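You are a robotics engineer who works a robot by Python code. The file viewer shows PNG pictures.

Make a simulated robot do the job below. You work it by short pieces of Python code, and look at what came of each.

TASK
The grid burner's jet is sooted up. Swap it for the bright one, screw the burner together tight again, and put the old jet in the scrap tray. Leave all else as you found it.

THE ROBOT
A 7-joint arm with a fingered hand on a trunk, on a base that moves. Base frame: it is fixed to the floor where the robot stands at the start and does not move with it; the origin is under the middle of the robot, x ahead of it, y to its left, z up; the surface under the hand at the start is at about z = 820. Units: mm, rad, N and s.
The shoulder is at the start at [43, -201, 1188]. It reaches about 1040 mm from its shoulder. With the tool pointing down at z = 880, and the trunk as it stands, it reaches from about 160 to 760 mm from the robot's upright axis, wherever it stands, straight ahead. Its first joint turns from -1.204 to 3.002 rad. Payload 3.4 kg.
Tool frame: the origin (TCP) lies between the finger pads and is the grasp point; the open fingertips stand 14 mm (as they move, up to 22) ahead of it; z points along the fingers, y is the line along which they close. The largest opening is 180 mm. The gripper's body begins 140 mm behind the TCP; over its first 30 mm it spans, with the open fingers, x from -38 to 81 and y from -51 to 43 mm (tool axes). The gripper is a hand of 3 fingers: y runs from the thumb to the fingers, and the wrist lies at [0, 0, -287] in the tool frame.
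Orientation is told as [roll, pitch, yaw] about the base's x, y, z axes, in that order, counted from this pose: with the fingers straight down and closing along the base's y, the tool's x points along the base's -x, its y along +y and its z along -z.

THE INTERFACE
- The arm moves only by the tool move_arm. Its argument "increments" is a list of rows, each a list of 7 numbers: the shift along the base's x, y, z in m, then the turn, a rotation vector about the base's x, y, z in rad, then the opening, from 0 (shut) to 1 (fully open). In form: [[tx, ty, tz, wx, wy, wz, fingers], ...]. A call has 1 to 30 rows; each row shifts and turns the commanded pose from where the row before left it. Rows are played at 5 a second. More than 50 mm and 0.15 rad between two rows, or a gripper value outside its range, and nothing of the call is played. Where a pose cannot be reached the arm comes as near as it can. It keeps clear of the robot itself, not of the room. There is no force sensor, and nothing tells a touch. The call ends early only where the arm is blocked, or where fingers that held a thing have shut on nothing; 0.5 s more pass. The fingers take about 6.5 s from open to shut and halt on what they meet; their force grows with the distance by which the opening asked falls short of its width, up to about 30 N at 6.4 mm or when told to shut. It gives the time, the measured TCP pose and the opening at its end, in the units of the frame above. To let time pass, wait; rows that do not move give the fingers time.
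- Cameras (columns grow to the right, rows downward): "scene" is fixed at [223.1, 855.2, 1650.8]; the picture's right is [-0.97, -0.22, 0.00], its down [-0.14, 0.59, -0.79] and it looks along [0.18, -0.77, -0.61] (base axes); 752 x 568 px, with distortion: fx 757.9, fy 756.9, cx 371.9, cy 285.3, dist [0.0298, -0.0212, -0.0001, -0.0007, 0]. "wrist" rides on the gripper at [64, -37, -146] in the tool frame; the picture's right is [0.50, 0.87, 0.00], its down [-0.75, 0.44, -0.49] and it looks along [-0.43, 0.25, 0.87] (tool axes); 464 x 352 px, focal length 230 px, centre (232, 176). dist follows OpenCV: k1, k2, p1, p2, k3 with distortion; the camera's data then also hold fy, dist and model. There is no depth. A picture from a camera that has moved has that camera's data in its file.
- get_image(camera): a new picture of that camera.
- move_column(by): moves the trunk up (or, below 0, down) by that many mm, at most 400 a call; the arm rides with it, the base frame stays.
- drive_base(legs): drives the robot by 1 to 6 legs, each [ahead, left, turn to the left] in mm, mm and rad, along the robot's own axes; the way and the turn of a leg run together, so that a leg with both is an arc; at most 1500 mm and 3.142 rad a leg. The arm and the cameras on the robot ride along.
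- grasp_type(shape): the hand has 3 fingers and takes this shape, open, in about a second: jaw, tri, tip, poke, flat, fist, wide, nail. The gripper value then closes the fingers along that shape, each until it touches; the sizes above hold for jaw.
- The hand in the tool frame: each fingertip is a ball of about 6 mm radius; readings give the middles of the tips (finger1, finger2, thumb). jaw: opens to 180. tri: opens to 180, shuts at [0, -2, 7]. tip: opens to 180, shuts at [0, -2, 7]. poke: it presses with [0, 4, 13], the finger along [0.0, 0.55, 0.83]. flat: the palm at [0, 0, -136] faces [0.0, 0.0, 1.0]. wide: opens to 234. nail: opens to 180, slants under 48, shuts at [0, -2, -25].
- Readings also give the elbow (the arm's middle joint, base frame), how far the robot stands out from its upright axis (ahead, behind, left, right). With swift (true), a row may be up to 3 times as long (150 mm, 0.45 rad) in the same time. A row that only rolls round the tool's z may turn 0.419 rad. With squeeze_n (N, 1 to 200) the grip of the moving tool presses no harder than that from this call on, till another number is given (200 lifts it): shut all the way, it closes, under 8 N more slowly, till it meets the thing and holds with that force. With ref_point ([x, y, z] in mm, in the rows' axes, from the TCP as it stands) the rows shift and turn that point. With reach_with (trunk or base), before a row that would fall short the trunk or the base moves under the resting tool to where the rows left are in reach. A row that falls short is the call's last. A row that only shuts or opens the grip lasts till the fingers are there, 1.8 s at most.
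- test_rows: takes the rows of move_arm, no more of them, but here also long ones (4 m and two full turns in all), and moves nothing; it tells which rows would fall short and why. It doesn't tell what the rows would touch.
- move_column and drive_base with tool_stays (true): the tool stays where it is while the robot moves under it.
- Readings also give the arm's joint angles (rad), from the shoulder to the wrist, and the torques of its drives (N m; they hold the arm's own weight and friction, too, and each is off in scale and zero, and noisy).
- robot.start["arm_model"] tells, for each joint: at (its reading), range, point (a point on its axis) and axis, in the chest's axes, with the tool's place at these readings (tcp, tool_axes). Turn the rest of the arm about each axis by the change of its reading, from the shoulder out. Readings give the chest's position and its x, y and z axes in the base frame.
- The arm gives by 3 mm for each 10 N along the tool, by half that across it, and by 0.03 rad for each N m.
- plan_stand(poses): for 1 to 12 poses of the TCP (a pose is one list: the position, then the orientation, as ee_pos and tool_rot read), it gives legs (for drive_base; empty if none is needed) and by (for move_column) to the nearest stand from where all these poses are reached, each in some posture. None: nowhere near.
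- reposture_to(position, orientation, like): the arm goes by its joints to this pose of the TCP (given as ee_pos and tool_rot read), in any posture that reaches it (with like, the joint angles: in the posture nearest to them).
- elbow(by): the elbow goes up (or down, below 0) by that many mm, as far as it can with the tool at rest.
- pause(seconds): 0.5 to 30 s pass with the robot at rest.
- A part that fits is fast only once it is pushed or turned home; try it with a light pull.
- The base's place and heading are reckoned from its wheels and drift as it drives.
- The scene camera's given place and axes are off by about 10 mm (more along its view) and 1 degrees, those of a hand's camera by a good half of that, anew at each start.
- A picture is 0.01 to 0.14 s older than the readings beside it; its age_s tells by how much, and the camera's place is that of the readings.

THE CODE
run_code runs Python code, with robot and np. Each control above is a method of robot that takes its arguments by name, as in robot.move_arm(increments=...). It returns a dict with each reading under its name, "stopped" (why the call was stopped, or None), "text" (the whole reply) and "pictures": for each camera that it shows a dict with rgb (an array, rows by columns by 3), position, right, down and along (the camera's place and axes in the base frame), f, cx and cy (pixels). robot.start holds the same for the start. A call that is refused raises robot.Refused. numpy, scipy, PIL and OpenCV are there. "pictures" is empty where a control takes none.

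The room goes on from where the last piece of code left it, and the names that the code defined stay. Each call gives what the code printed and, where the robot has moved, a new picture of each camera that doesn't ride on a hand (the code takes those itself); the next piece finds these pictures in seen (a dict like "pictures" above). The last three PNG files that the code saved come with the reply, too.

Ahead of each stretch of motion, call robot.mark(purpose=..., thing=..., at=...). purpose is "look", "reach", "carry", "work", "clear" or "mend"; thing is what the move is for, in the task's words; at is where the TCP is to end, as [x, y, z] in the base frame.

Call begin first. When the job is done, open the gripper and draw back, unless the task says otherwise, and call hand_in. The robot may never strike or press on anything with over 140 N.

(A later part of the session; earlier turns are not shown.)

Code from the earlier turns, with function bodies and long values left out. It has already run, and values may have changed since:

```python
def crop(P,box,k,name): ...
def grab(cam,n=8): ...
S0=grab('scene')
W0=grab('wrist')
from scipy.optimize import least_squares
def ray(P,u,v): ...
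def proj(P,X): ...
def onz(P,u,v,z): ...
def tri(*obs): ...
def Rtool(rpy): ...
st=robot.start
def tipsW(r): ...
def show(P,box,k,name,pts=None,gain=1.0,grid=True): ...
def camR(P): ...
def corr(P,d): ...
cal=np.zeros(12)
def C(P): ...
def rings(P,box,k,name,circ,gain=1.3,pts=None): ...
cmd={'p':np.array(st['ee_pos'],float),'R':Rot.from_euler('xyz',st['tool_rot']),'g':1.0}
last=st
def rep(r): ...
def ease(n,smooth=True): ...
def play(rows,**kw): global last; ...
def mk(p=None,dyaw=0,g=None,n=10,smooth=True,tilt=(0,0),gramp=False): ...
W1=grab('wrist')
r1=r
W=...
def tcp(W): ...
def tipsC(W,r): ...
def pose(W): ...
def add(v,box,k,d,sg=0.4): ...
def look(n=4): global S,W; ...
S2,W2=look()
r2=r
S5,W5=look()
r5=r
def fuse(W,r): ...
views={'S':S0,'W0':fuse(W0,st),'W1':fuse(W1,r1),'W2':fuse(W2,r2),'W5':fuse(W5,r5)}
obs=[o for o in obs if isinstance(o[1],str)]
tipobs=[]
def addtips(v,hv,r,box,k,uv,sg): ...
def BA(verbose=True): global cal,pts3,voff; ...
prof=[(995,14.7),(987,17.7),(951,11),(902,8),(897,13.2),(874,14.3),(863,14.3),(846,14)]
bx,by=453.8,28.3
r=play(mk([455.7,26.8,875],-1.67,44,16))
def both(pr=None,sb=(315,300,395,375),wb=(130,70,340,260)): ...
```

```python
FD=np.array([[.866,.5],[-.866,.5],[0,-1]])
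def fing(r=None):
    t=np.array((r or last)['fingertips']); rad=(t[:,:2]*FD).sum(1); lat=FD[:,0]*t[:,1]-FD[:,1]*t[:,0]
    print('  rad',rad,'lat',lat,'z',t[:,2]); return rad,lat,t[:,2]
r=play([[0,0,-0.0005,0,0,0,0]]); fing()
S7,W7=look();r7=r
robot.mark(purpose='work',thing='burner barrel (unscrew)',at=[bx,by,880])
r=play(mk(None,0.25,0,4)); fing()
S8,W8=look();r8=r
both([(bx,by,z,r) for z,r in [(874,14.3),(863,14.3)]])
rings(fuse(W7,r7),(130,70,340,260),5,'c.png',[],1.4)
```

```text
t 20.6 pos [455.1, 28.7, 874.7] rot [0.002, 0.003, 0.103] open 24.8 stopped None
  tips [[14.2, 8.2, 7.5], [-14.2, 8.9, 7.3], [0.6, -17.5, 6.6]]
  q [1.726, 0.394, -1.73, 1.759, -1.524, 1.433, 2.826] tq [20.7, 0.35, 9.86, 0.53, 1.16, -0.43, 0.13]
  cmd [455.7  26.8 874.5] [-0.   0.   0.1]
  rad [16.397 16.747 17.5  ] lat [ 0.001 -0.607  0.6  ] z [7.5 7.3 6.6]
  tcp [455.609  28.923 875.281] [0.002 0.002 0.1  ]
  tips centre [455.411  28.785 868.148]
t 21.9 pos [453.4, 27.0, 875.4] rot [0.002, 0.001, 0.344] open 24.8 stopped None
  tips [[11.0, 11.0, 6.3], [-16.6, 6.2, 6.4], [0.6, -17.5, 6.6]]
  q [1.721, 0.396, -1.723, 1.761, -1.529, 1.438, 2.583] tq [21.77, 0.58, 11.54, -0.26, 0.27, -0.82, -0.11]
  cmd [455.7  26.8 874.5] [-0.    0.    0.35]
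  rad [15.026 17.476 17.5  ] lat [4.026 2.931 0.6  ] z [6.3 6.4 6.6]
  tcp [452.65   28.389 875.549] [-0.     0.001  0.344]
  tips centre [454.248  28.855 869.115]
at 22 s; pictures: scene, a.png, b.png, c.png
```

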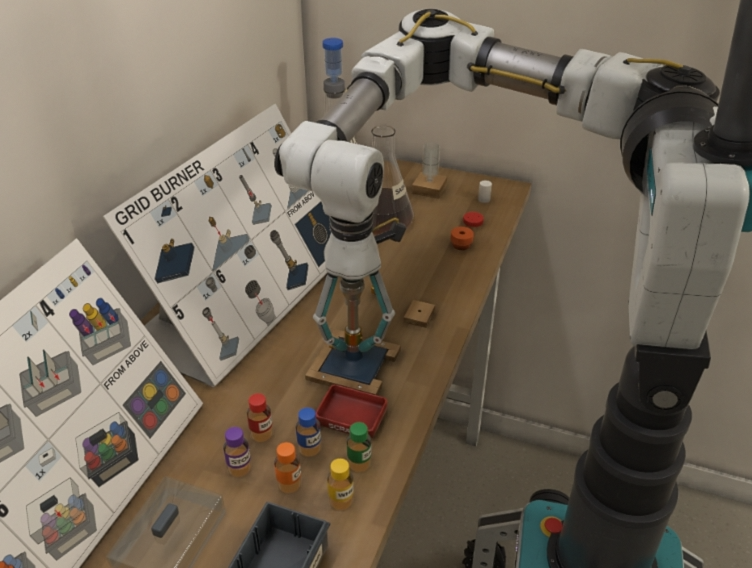

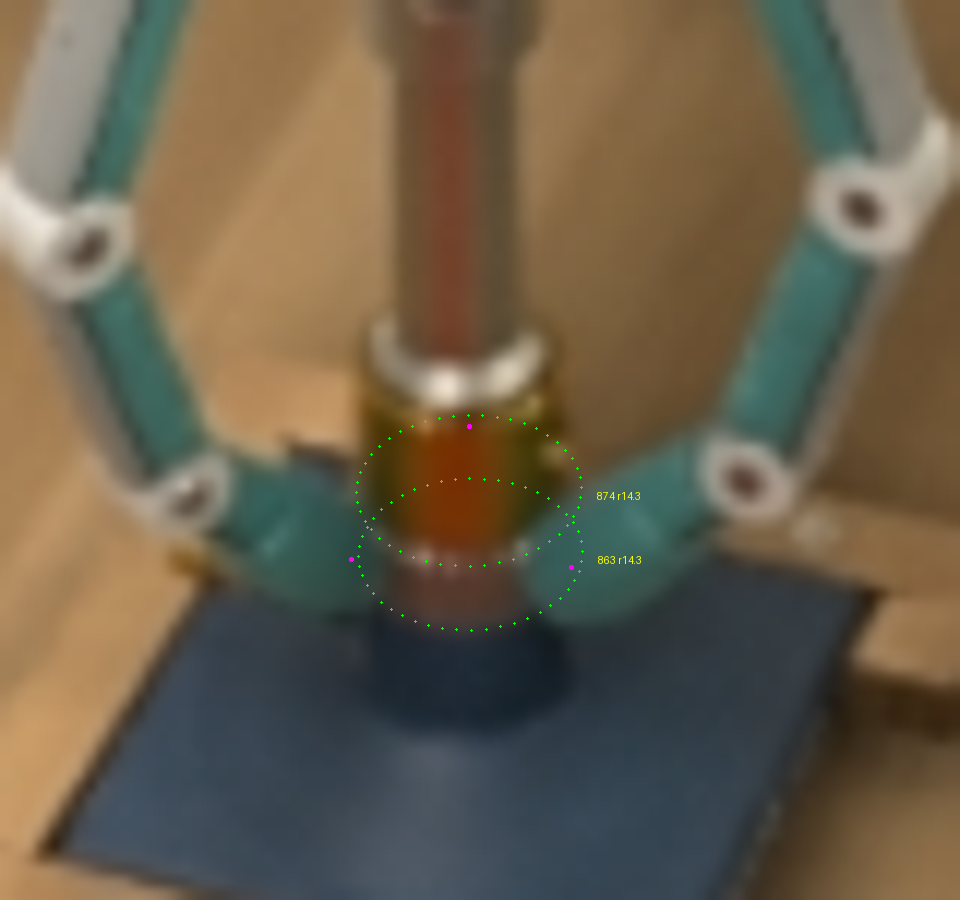

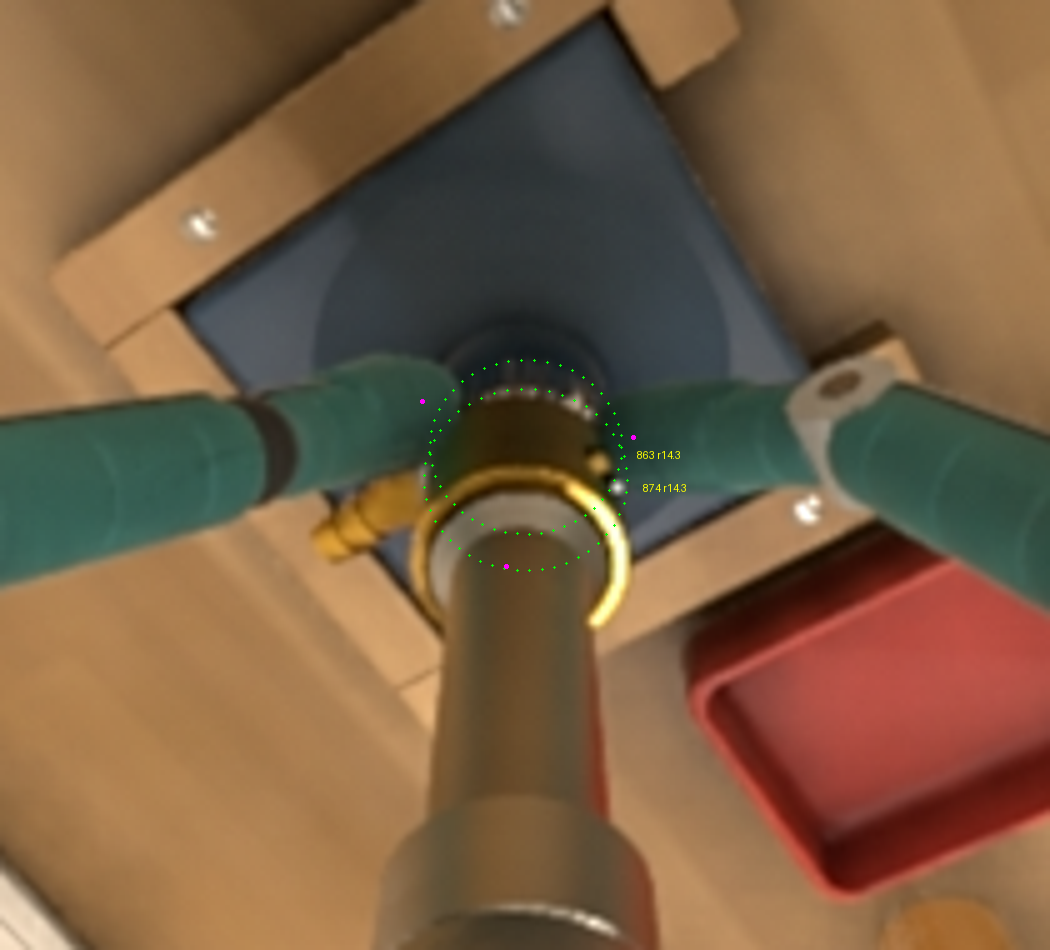

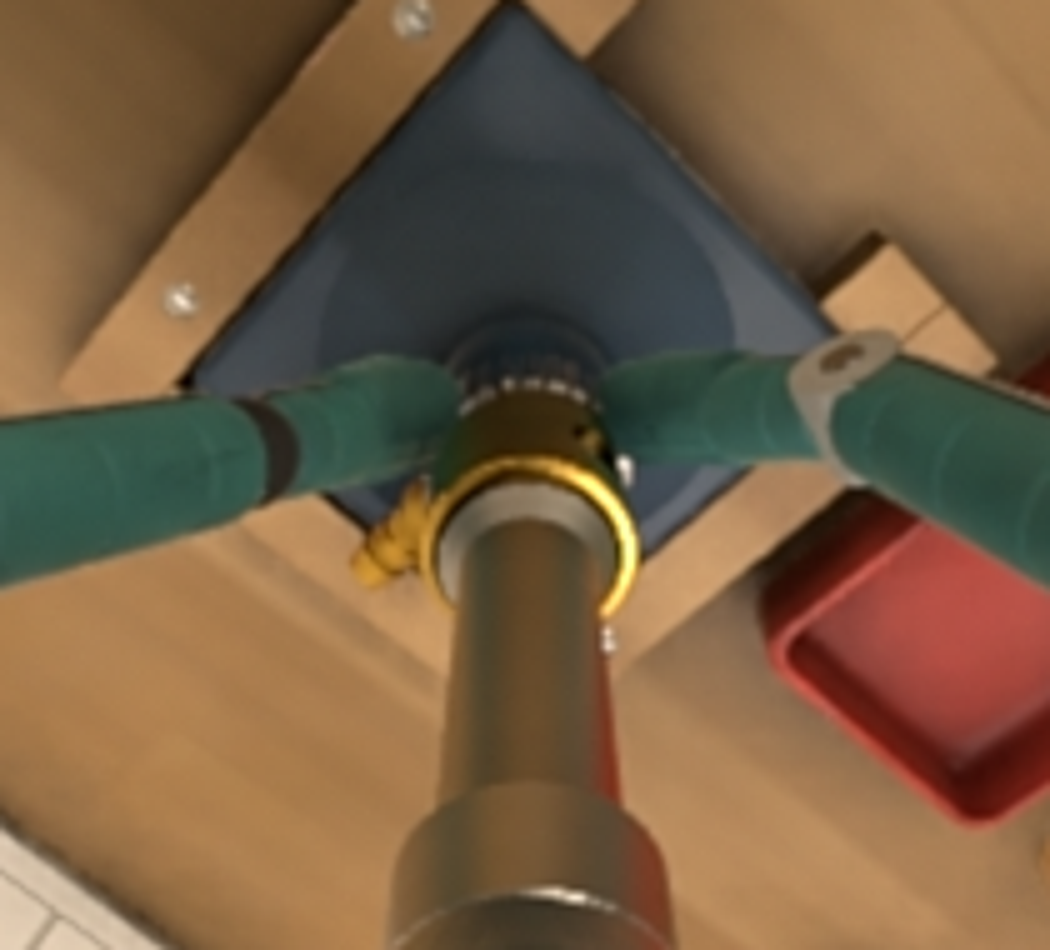

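```python
r=play(mk(None,0.15,0,2)); fing()
S9,W9=look();r9=r
both()
```

```text
t 23.1 pos [459.4, 29.2, 876.7] rot [-0.004, -0.009, 0.494] open 22.5 stopped None
  tips [[19.8, -10.3, 3.7], [1.8, 17.4, 3.2], [0.0, -13.2, 4.3]]
  q [1.733, 0.391, -1.735, 1.756, -1.529, 1.426, 2.433] tq [15.61, -2.17, 6.91, 6.75, 5.48, 1.04, 0.05]
  cmd [455.7  26.8 874.5] [-0.   0.   0.5]
  rad [11.997  7.141 13.2  ] lat [-18.82  -15.968   0.   ] z [3.7 3.2 4.3]
  tcp [464.155  32.273 876.275] [-0.004 -0.02   0.495]
  tips centre [458.862  27.085 872.405]
at 23 s; pictures: scene, a.png, b.png
```

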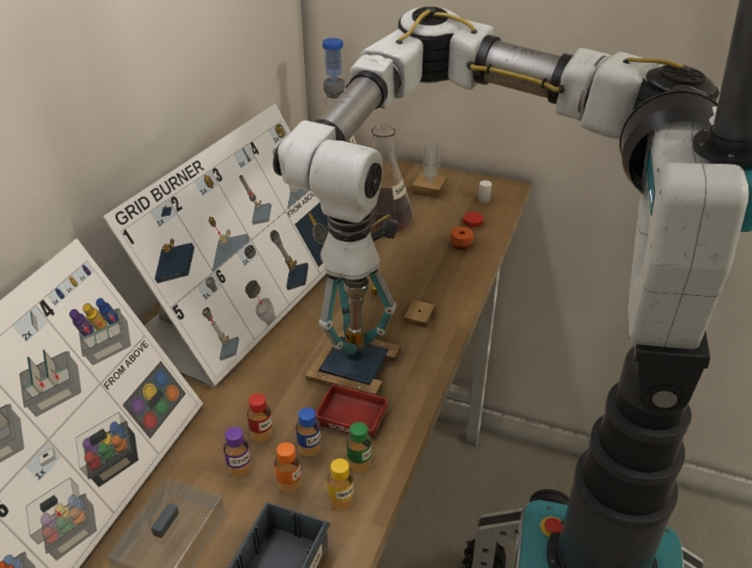

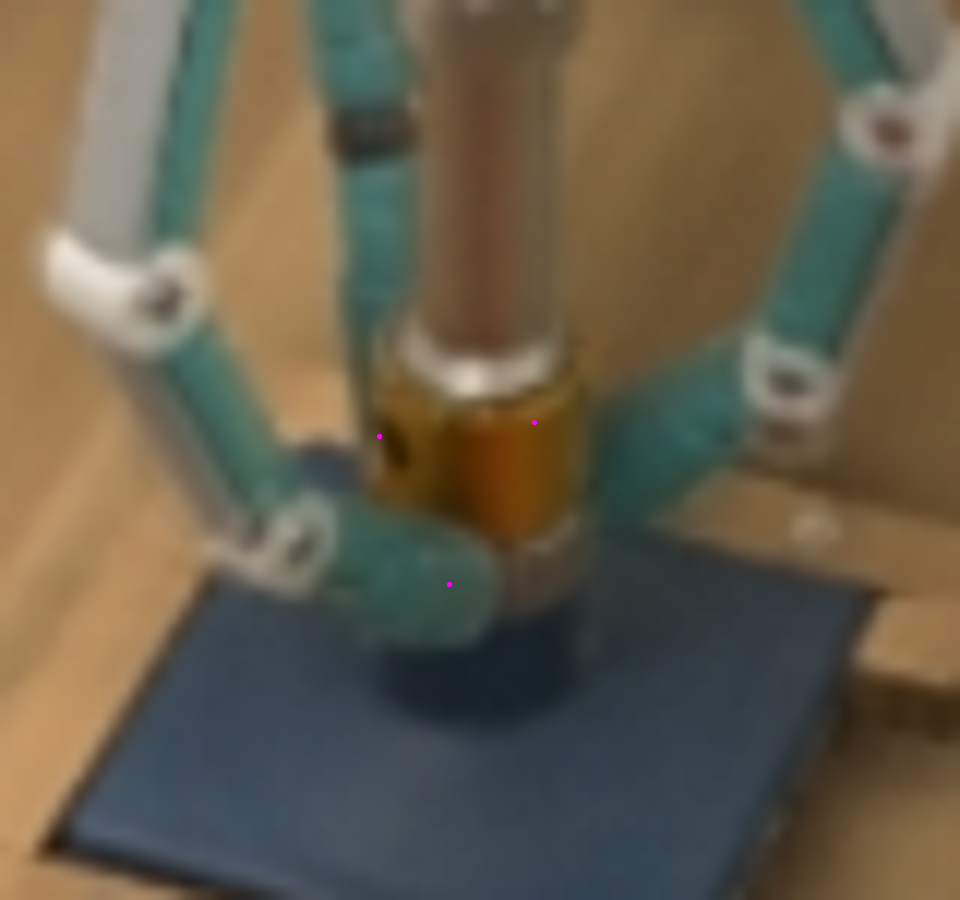

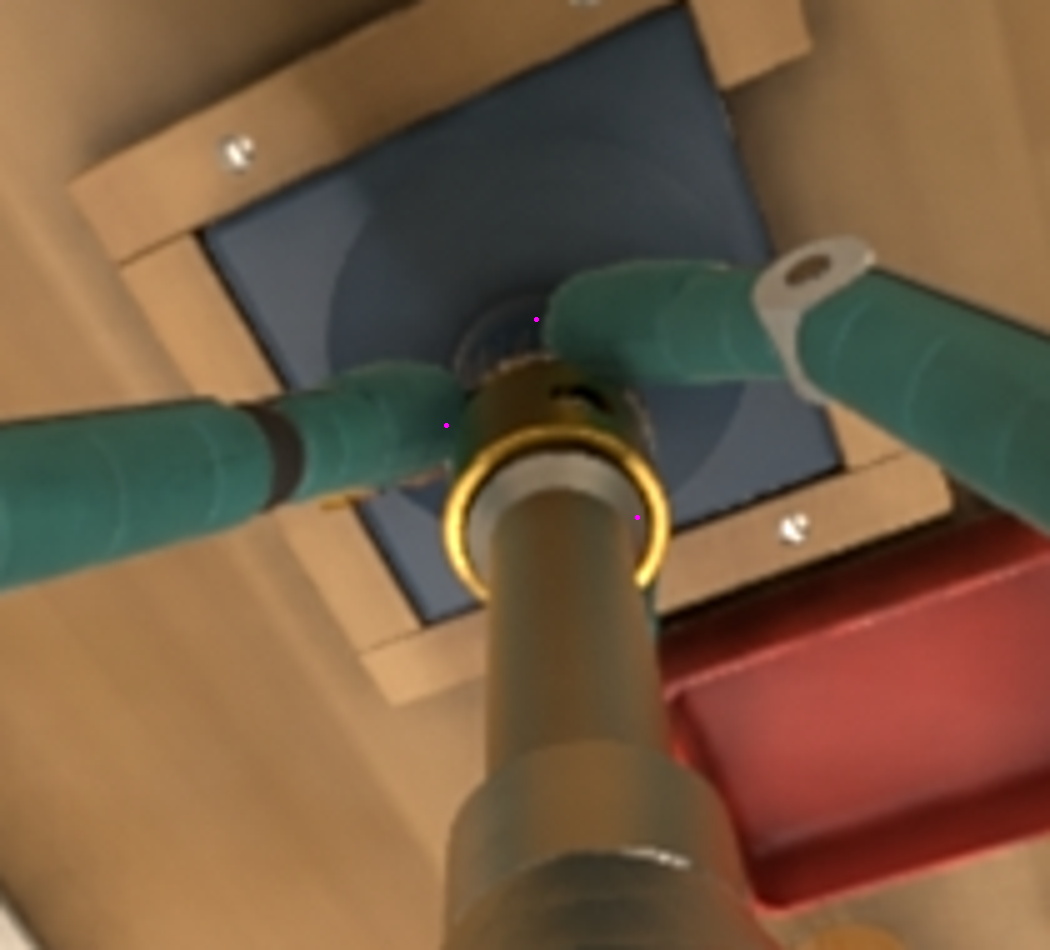

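```python
robot.mark(purpose='mend',thing='burner barrel (grip anew, more lightly)',at=[bx,by,876.5])
r=play([[0,0,0,0,0,0,40/180]]); fing()
S10,W10=look();r10=r
both([(bx,by,z,r) for z,r in [(874,14.3),(863,14.3)]],sb=(300,265,410,395))
```

```text
t 24.7 pos [454.7, 27.7, 875.5] rot [-0.004, -0.002, 0.502] open 40.2 stopped None
  tips [[22.8, 12.9, 7.7], [-22.3, 14.9, 6.3], [0.4, -26.4, 7.3]]
  q [1.733, 0.391, -1.737, 1.761, -1.524, 1.429, 2.431] tq [18.77, 1.13, 9.37, -0.38, 0.79, 0.12, 0.1]
  cmd [455.7  26.8 874.5] [-0.   0.   0.5]
  rad [26.195 26.762 26.4  ] lat [-0.229 -1.753  0.4  ] z [7.7 6.3 7.3]
  tcp [454.053  28.914 875.09 ] [-0.001 -0.     0.501]
  tips centre [453.57   29.175 867.989]
at 25 s; pictures: scene, a.png, b.png
```

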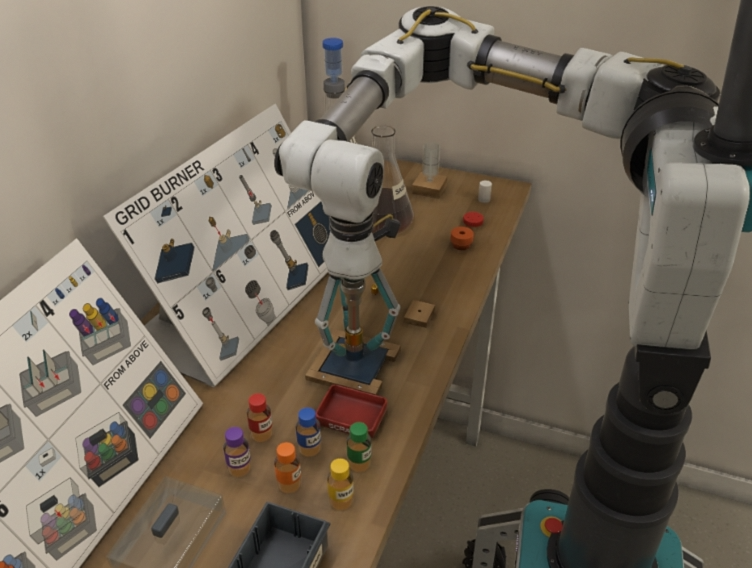

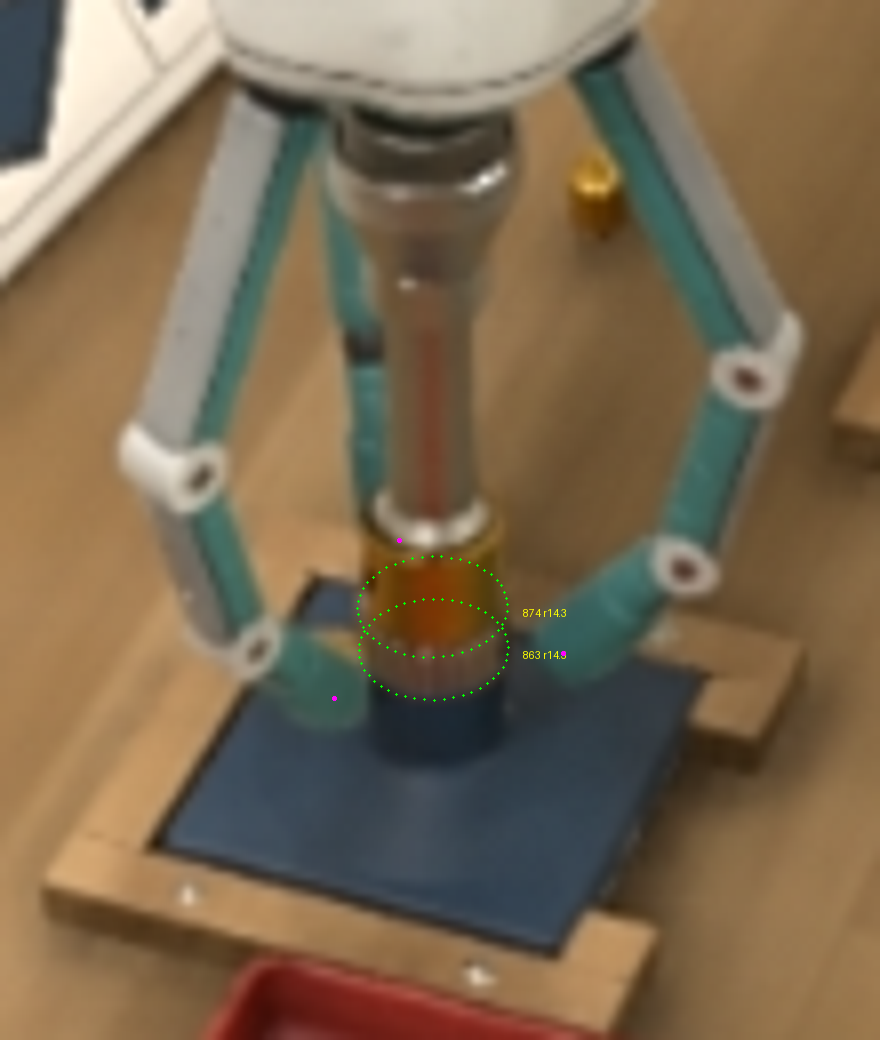

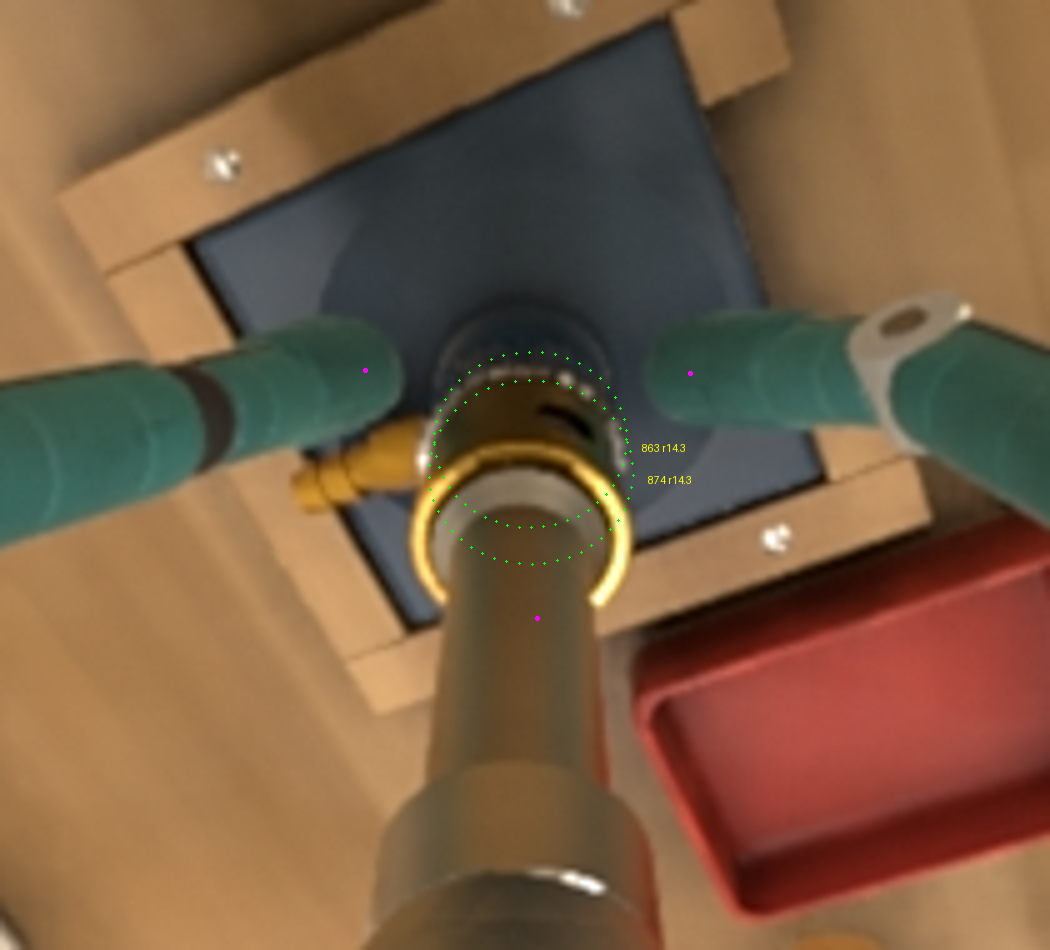

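```python
r=play([[0,0,0.001,0,0,0,0]],squeeze_n=10); a,l,z=fing()
S11,W11=look();r11=r
if np.abs(l).max()<4:
    robot.mark(purpose='work',thing='burner barrel (unscrew)',at=[bx,by,880])
    r=play(mk(None,0.4,0,4)); fing()
S12,W12=look();r12=r
both()
rings(fuse(W11,r11),(130,70,340,260),5,'c.png',[],1.4)
```

```text
t 25.5 pos [454.8, 28.0, 877.1] rot [-0.004, -0.002, 0.501] open 25.6 stopped None
  tips [[17.2, 9.9, 7.6], [-16.4, 9.8, 6.8], [0.7, -20.2, 8.2]]
  q [1.735, 0.393, -1.735, 1.763, -1.522, 1.431, 2.431] tq [20.9, 0.58, 9.74, 0.34, 0.85, -0.1, 0.07]
  cmd [455.7  26.8 875.5] [-0.   0.   0.5]
  rad [19.845 19.102 20.2  ] lat [-0.027 -0.287  0.7  ] z [7.6 6.8 8.2]
  tcp [454.288  29.231 877.76 ] [-0.001 -0.002  0.5  ]
  tips centre [453.944  28.844 870.226]
t 26.9 pos [454.9, 27.9, 877.0] rot [-0.002, -0.007, 0.9] open 25.2 stopped None
  tips [[16.5, 11.1, 6.9], [-15.4, 9.4, 6.8], [0.5, -18.0, 7.3]]
  q [1.724, 0.4, -1.723, 1.768, -1.532, 1.435, 2.032] tq [20.08, 1.0, 9.37, 0.15, 0.8, 0.22, -0.1]
  cmd [455.7  26.8 875.5] [-0.   0.   0.9]
  rad [19.839 18.036 18.   ] lat [ 1.363 -0.44   0.5  ] z [6.9 6.8 7.3]
  tcp [454.801  27.981 877.706] [-0.002 -0.009  0.9  ]
  tips centre [453.867  28.121 870.7  ]
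at 27 s; pictures: scene, a.png, b.png, c.png
```

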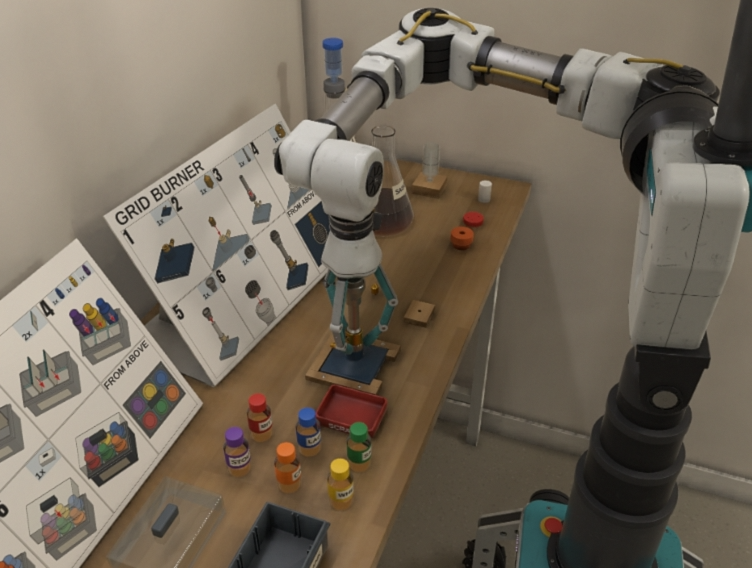

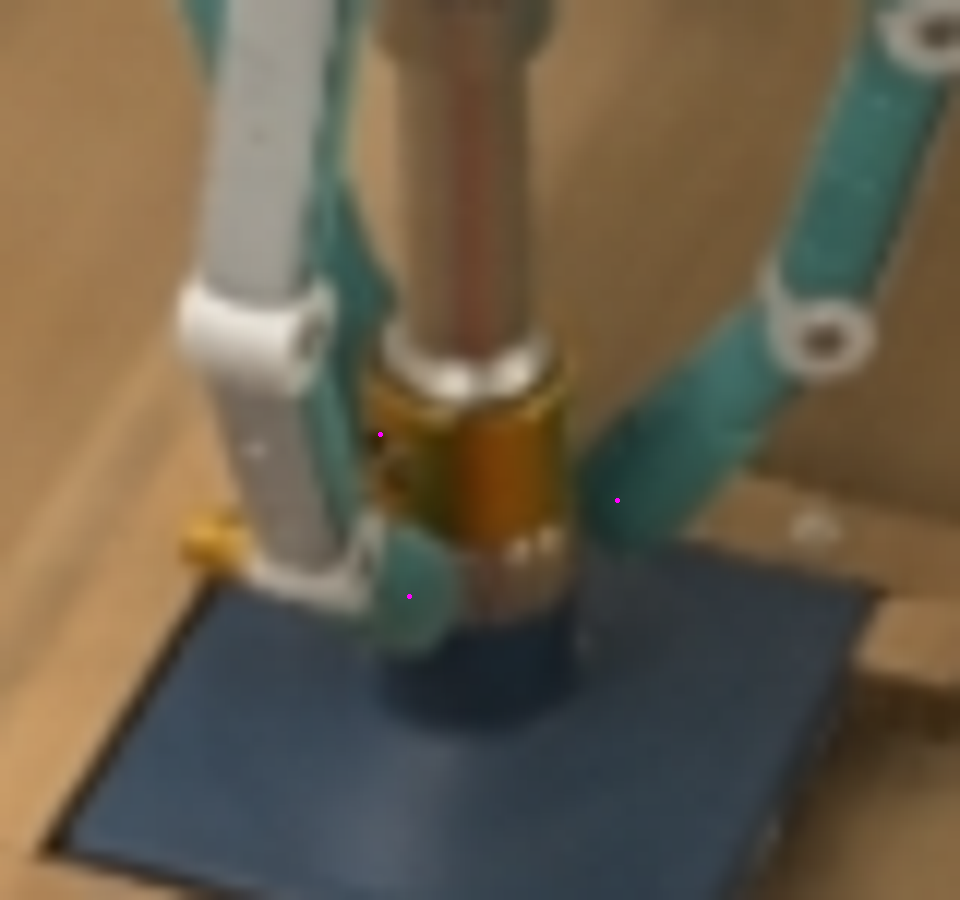

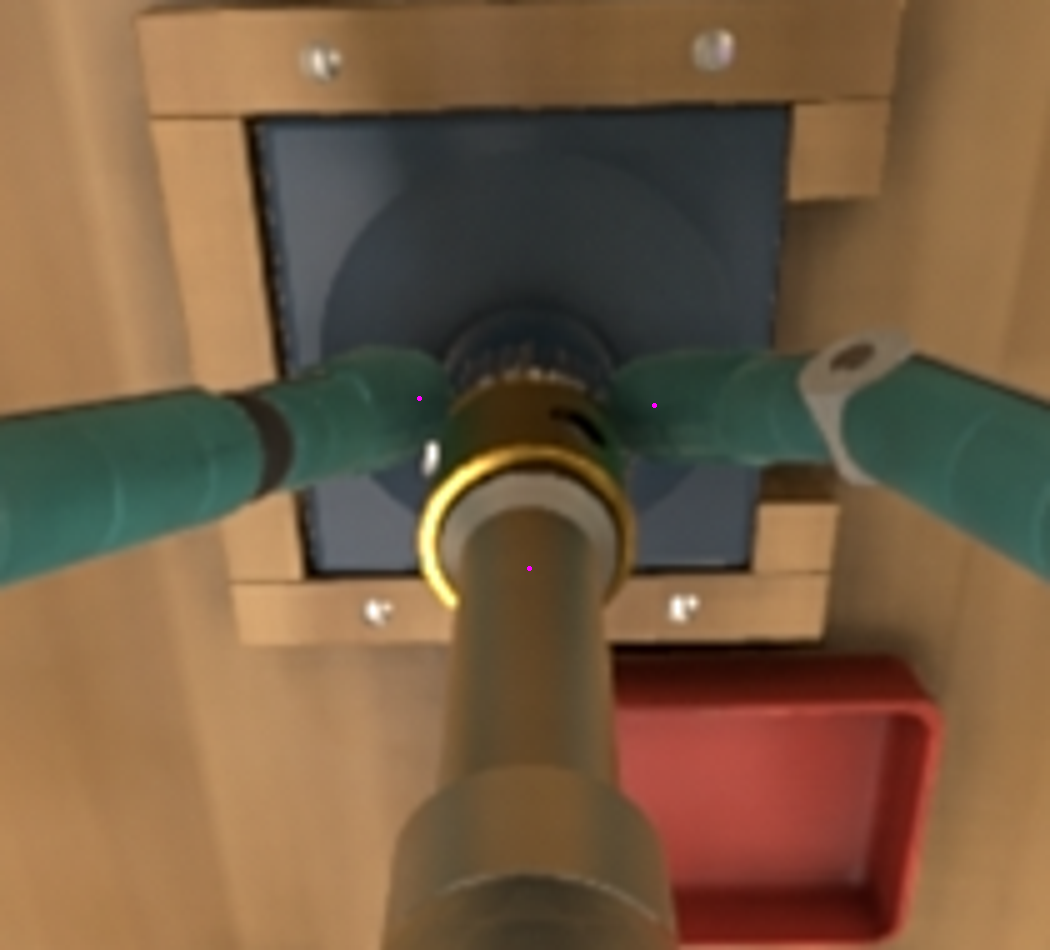

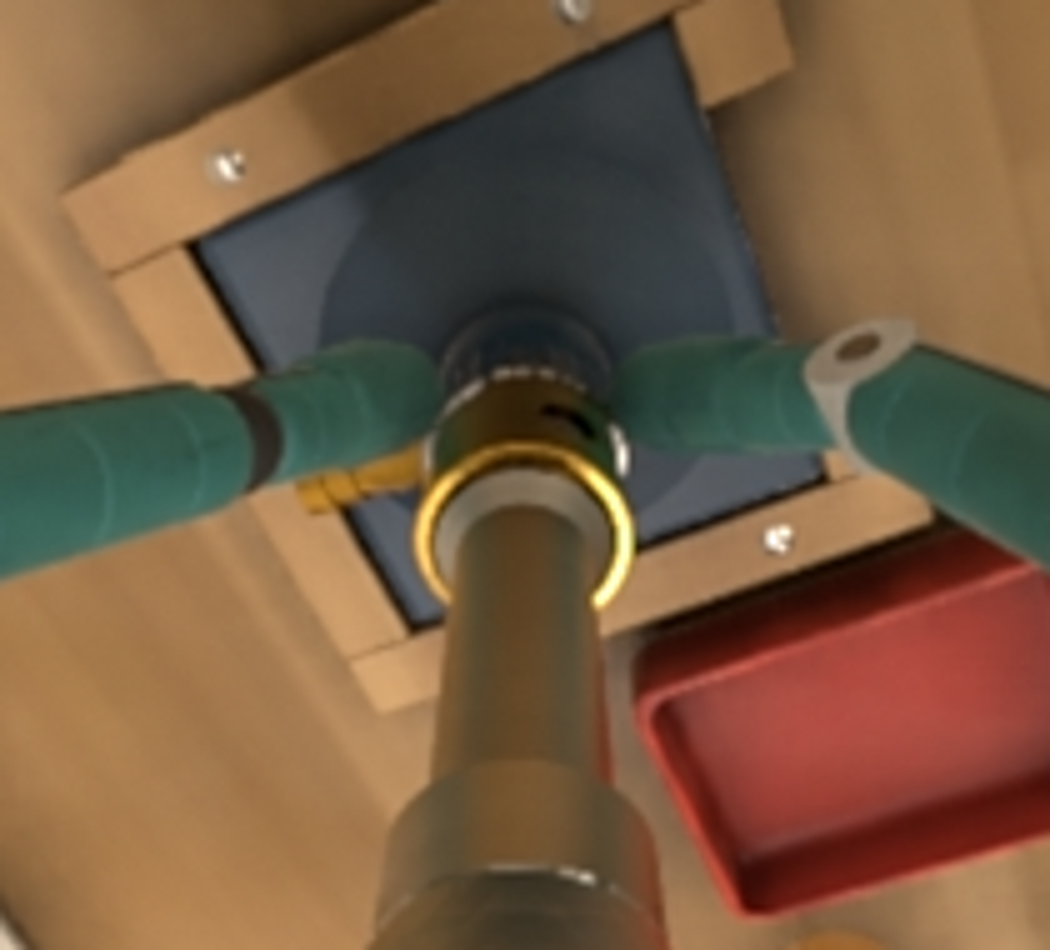

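```python
r=play(mk(cmd['p']+[0,0,0.6],1.46,0,12)); a,l,z=fing()
S13,W13=look();r13=r
both([(bx,by,z,r) for z,r in [(874,14.3),(863,14.3)]])
```

```text
t 29.8 pos [454.8, 28.4, 877.3] rot [-0.002, -0.006, 2.358] open 25.4 stopped None
  tips [[16.8, 10.0, 6.6], [-15.4, 9.4, 6.8], [0.5, -18.0, 7.3]]
  q [1.709, 0.403, -1.702, 1.763, -1.534, 1.45, 0.567] tq [19.21, 1.62, 9.52, -0.47, 0.52, -0.06, -0.04]
  cmd [455.7  26.8 876.1] [-0.    0.    2.36]
  rad [19.549 18.036 18.   ] lat [ 0.26 -0.44  0.5 ] z [6.6 6.8 7.3]
  tcp [453.356  29.839 876.349] [-0.002 -0.008  2.357]
  tips centre [453.446  29.114 869.443]
at 30 s; pictures: scene, a.png, b.png
```

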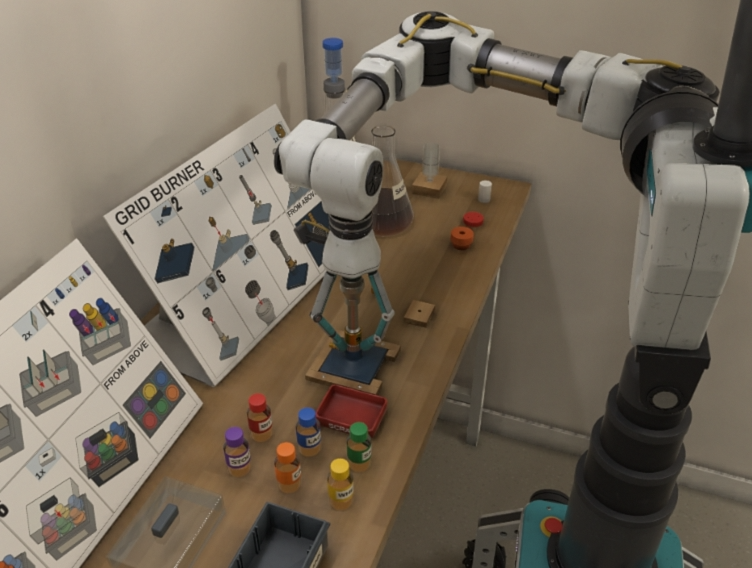

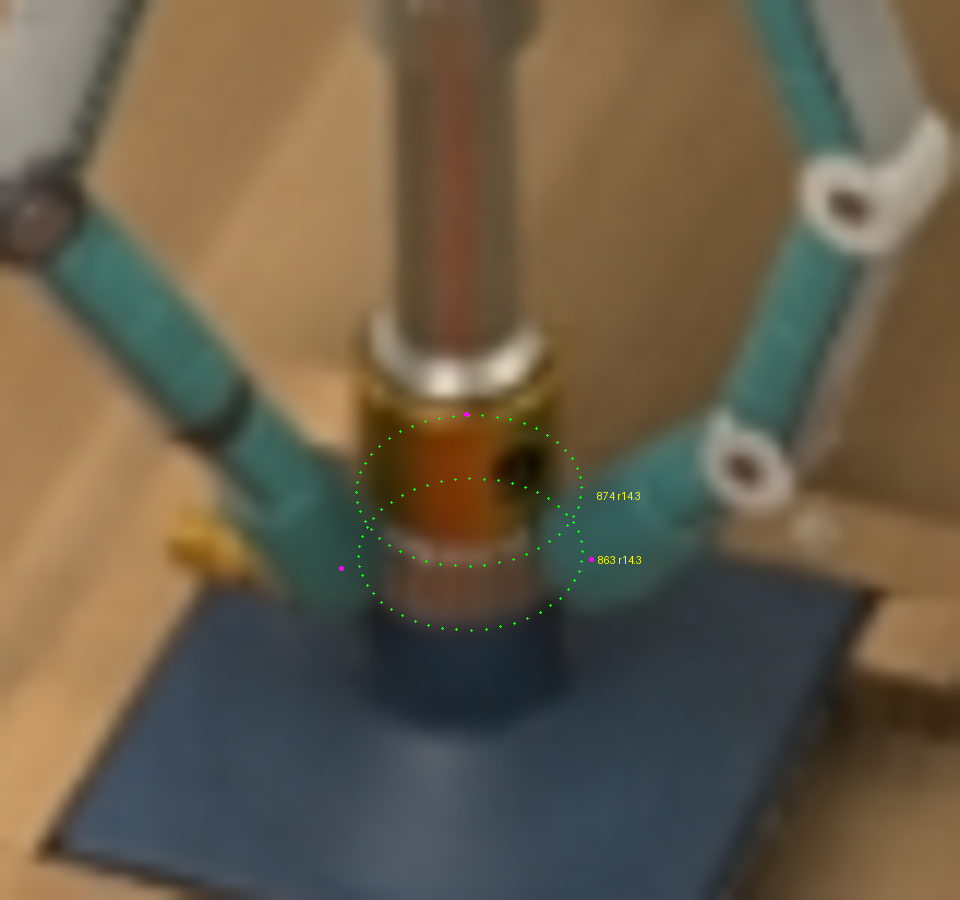

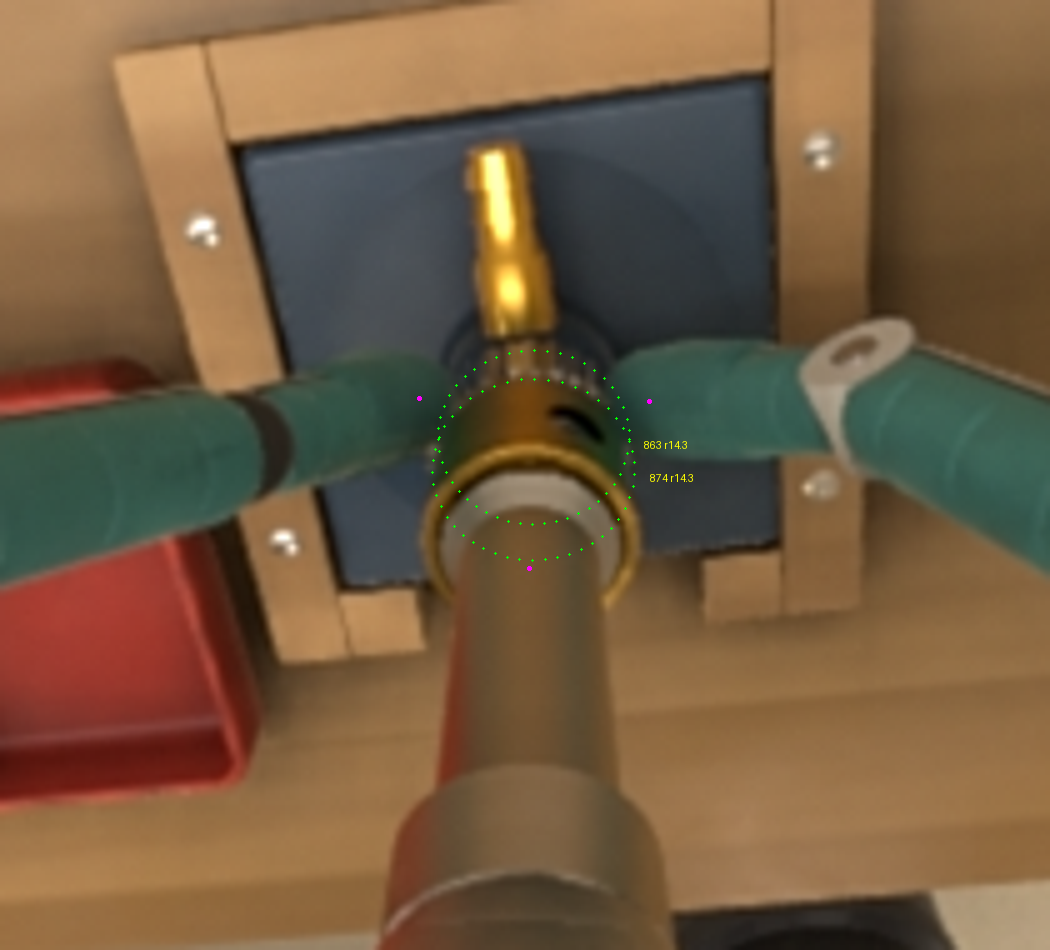

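```python
r=play(mk(cmd['p']+[0,0,1.9],3.4,0,25,smooth=False)); a,l,z=fing()
S14,W14=look();r14=r
both([(bx,by,z,r) for z,r in [(874,14.3),(863,14.3)]])
```

```text
t 35.5 pos [455.6, 27.7, 878.8] rot [-0.003, 0.0, -0.524] open 24.8 stopped None
  tips [[15.9, 10.3, 6.9], [-15.5, 8.7, 6.0], [0.5, -18.0, 7.3]]
  q [1.684, 0.398, -1.672, 1.759, -1.559, 1.484, -2.827] tq [21.42, 0.71, 10.03, -0.07, 1.05, 0.29, 0.01]
  cmd [455.7  26.8 878. ] [-0.     0.    -0.523]
  rad [18.919 17.773 18.   ] lat [0.97  0.216 0.5  ] z [6.9 6.  7.3]
  tcp [452.294  28.452 877.737] [-0.002 -0.003 -0.524]
  tips centre [452.213  28.868 871.002]
at 36 s; pictures: scene, a.png, b.png
```

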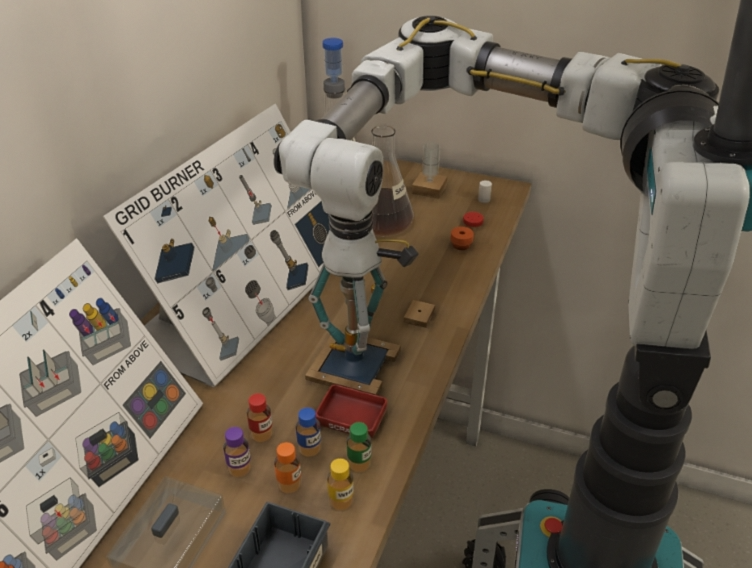

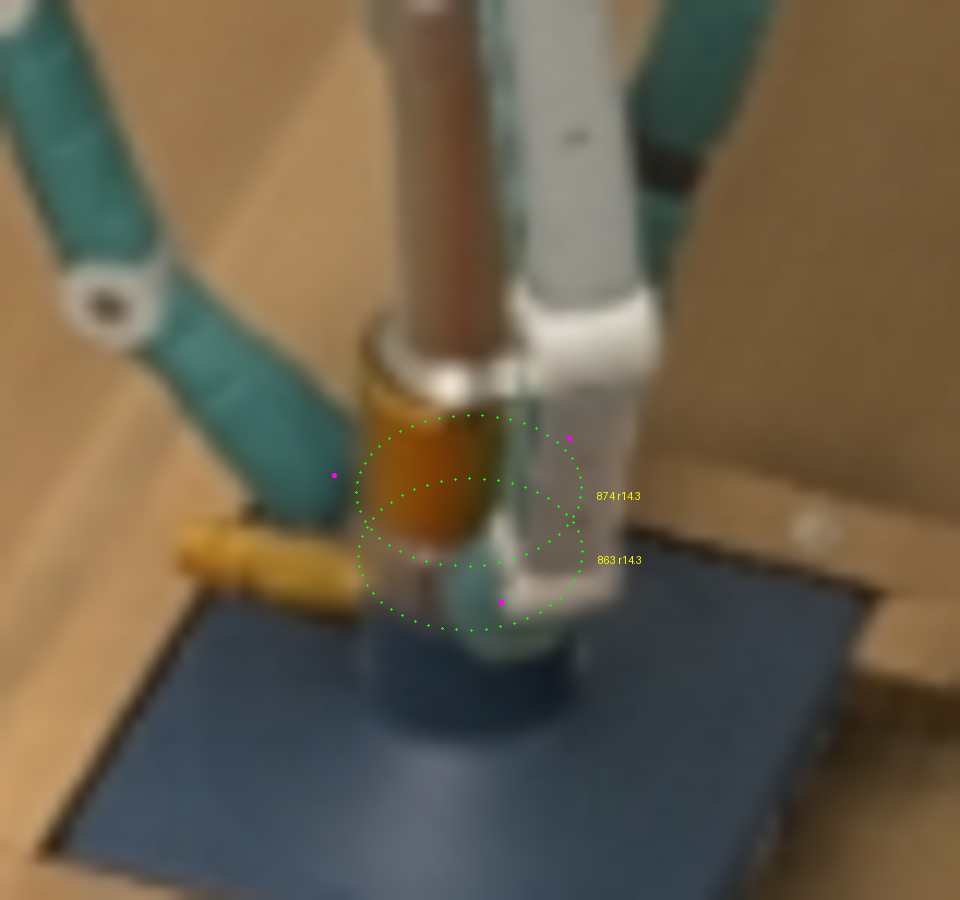

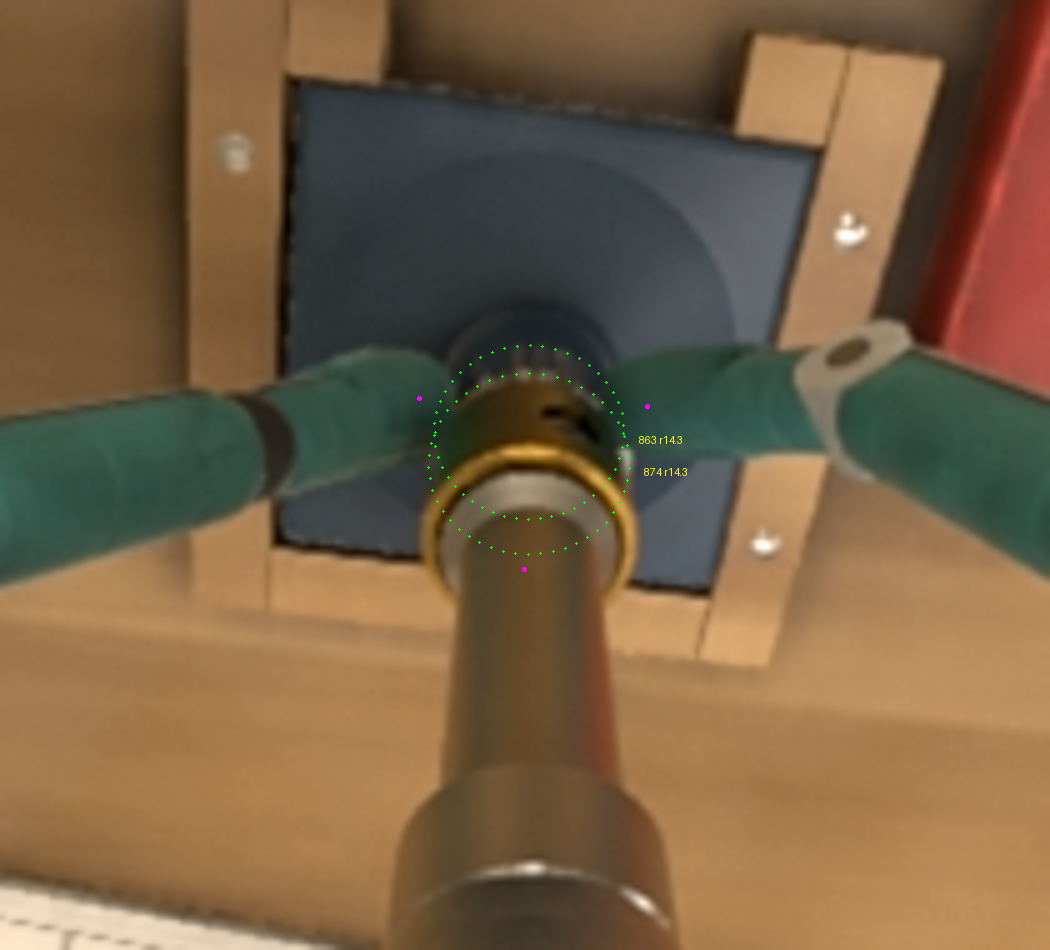

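```python
r=play(mk(cmd['p']+[0,0,4],0,0,3)); a,l,z=fing()
S15,W15=look();r15=r
both([(bx,by,z,r) for z,r in [(874,14.3),(863,14.3)]])
```

```text
t 36.6 pos [455.0, 28.7, 882.2] rot [-0.006, -0.003, -0.525] open 24.8 stopped None
  tips [[16.0, 8.2, 7.0], [-14.1, 9.6, 5.9], [0.5, -18.0, 7.3]]
  q [1.689, 0.396, -1.67, 1.761, -1.555, 1.491, -2.824] tq [22.78, -0.41, 11.98, -0.04, 1.31, 0.11, 0.05]
  cmd [455.7  26.8 882. ] [-0.     0.    -0.523]
  rad [17.956 17.011 18.   ] lat [-0.899 -1.264  0.5  ] z [7.  5.9 7.3]
  tcp [453.454  29.333 880.318] [-0.003 -0.004 -0.525]
  tips centre [452.738  29.644 873.582]
at 37 s; pictures: scene, a.png, b.png
```

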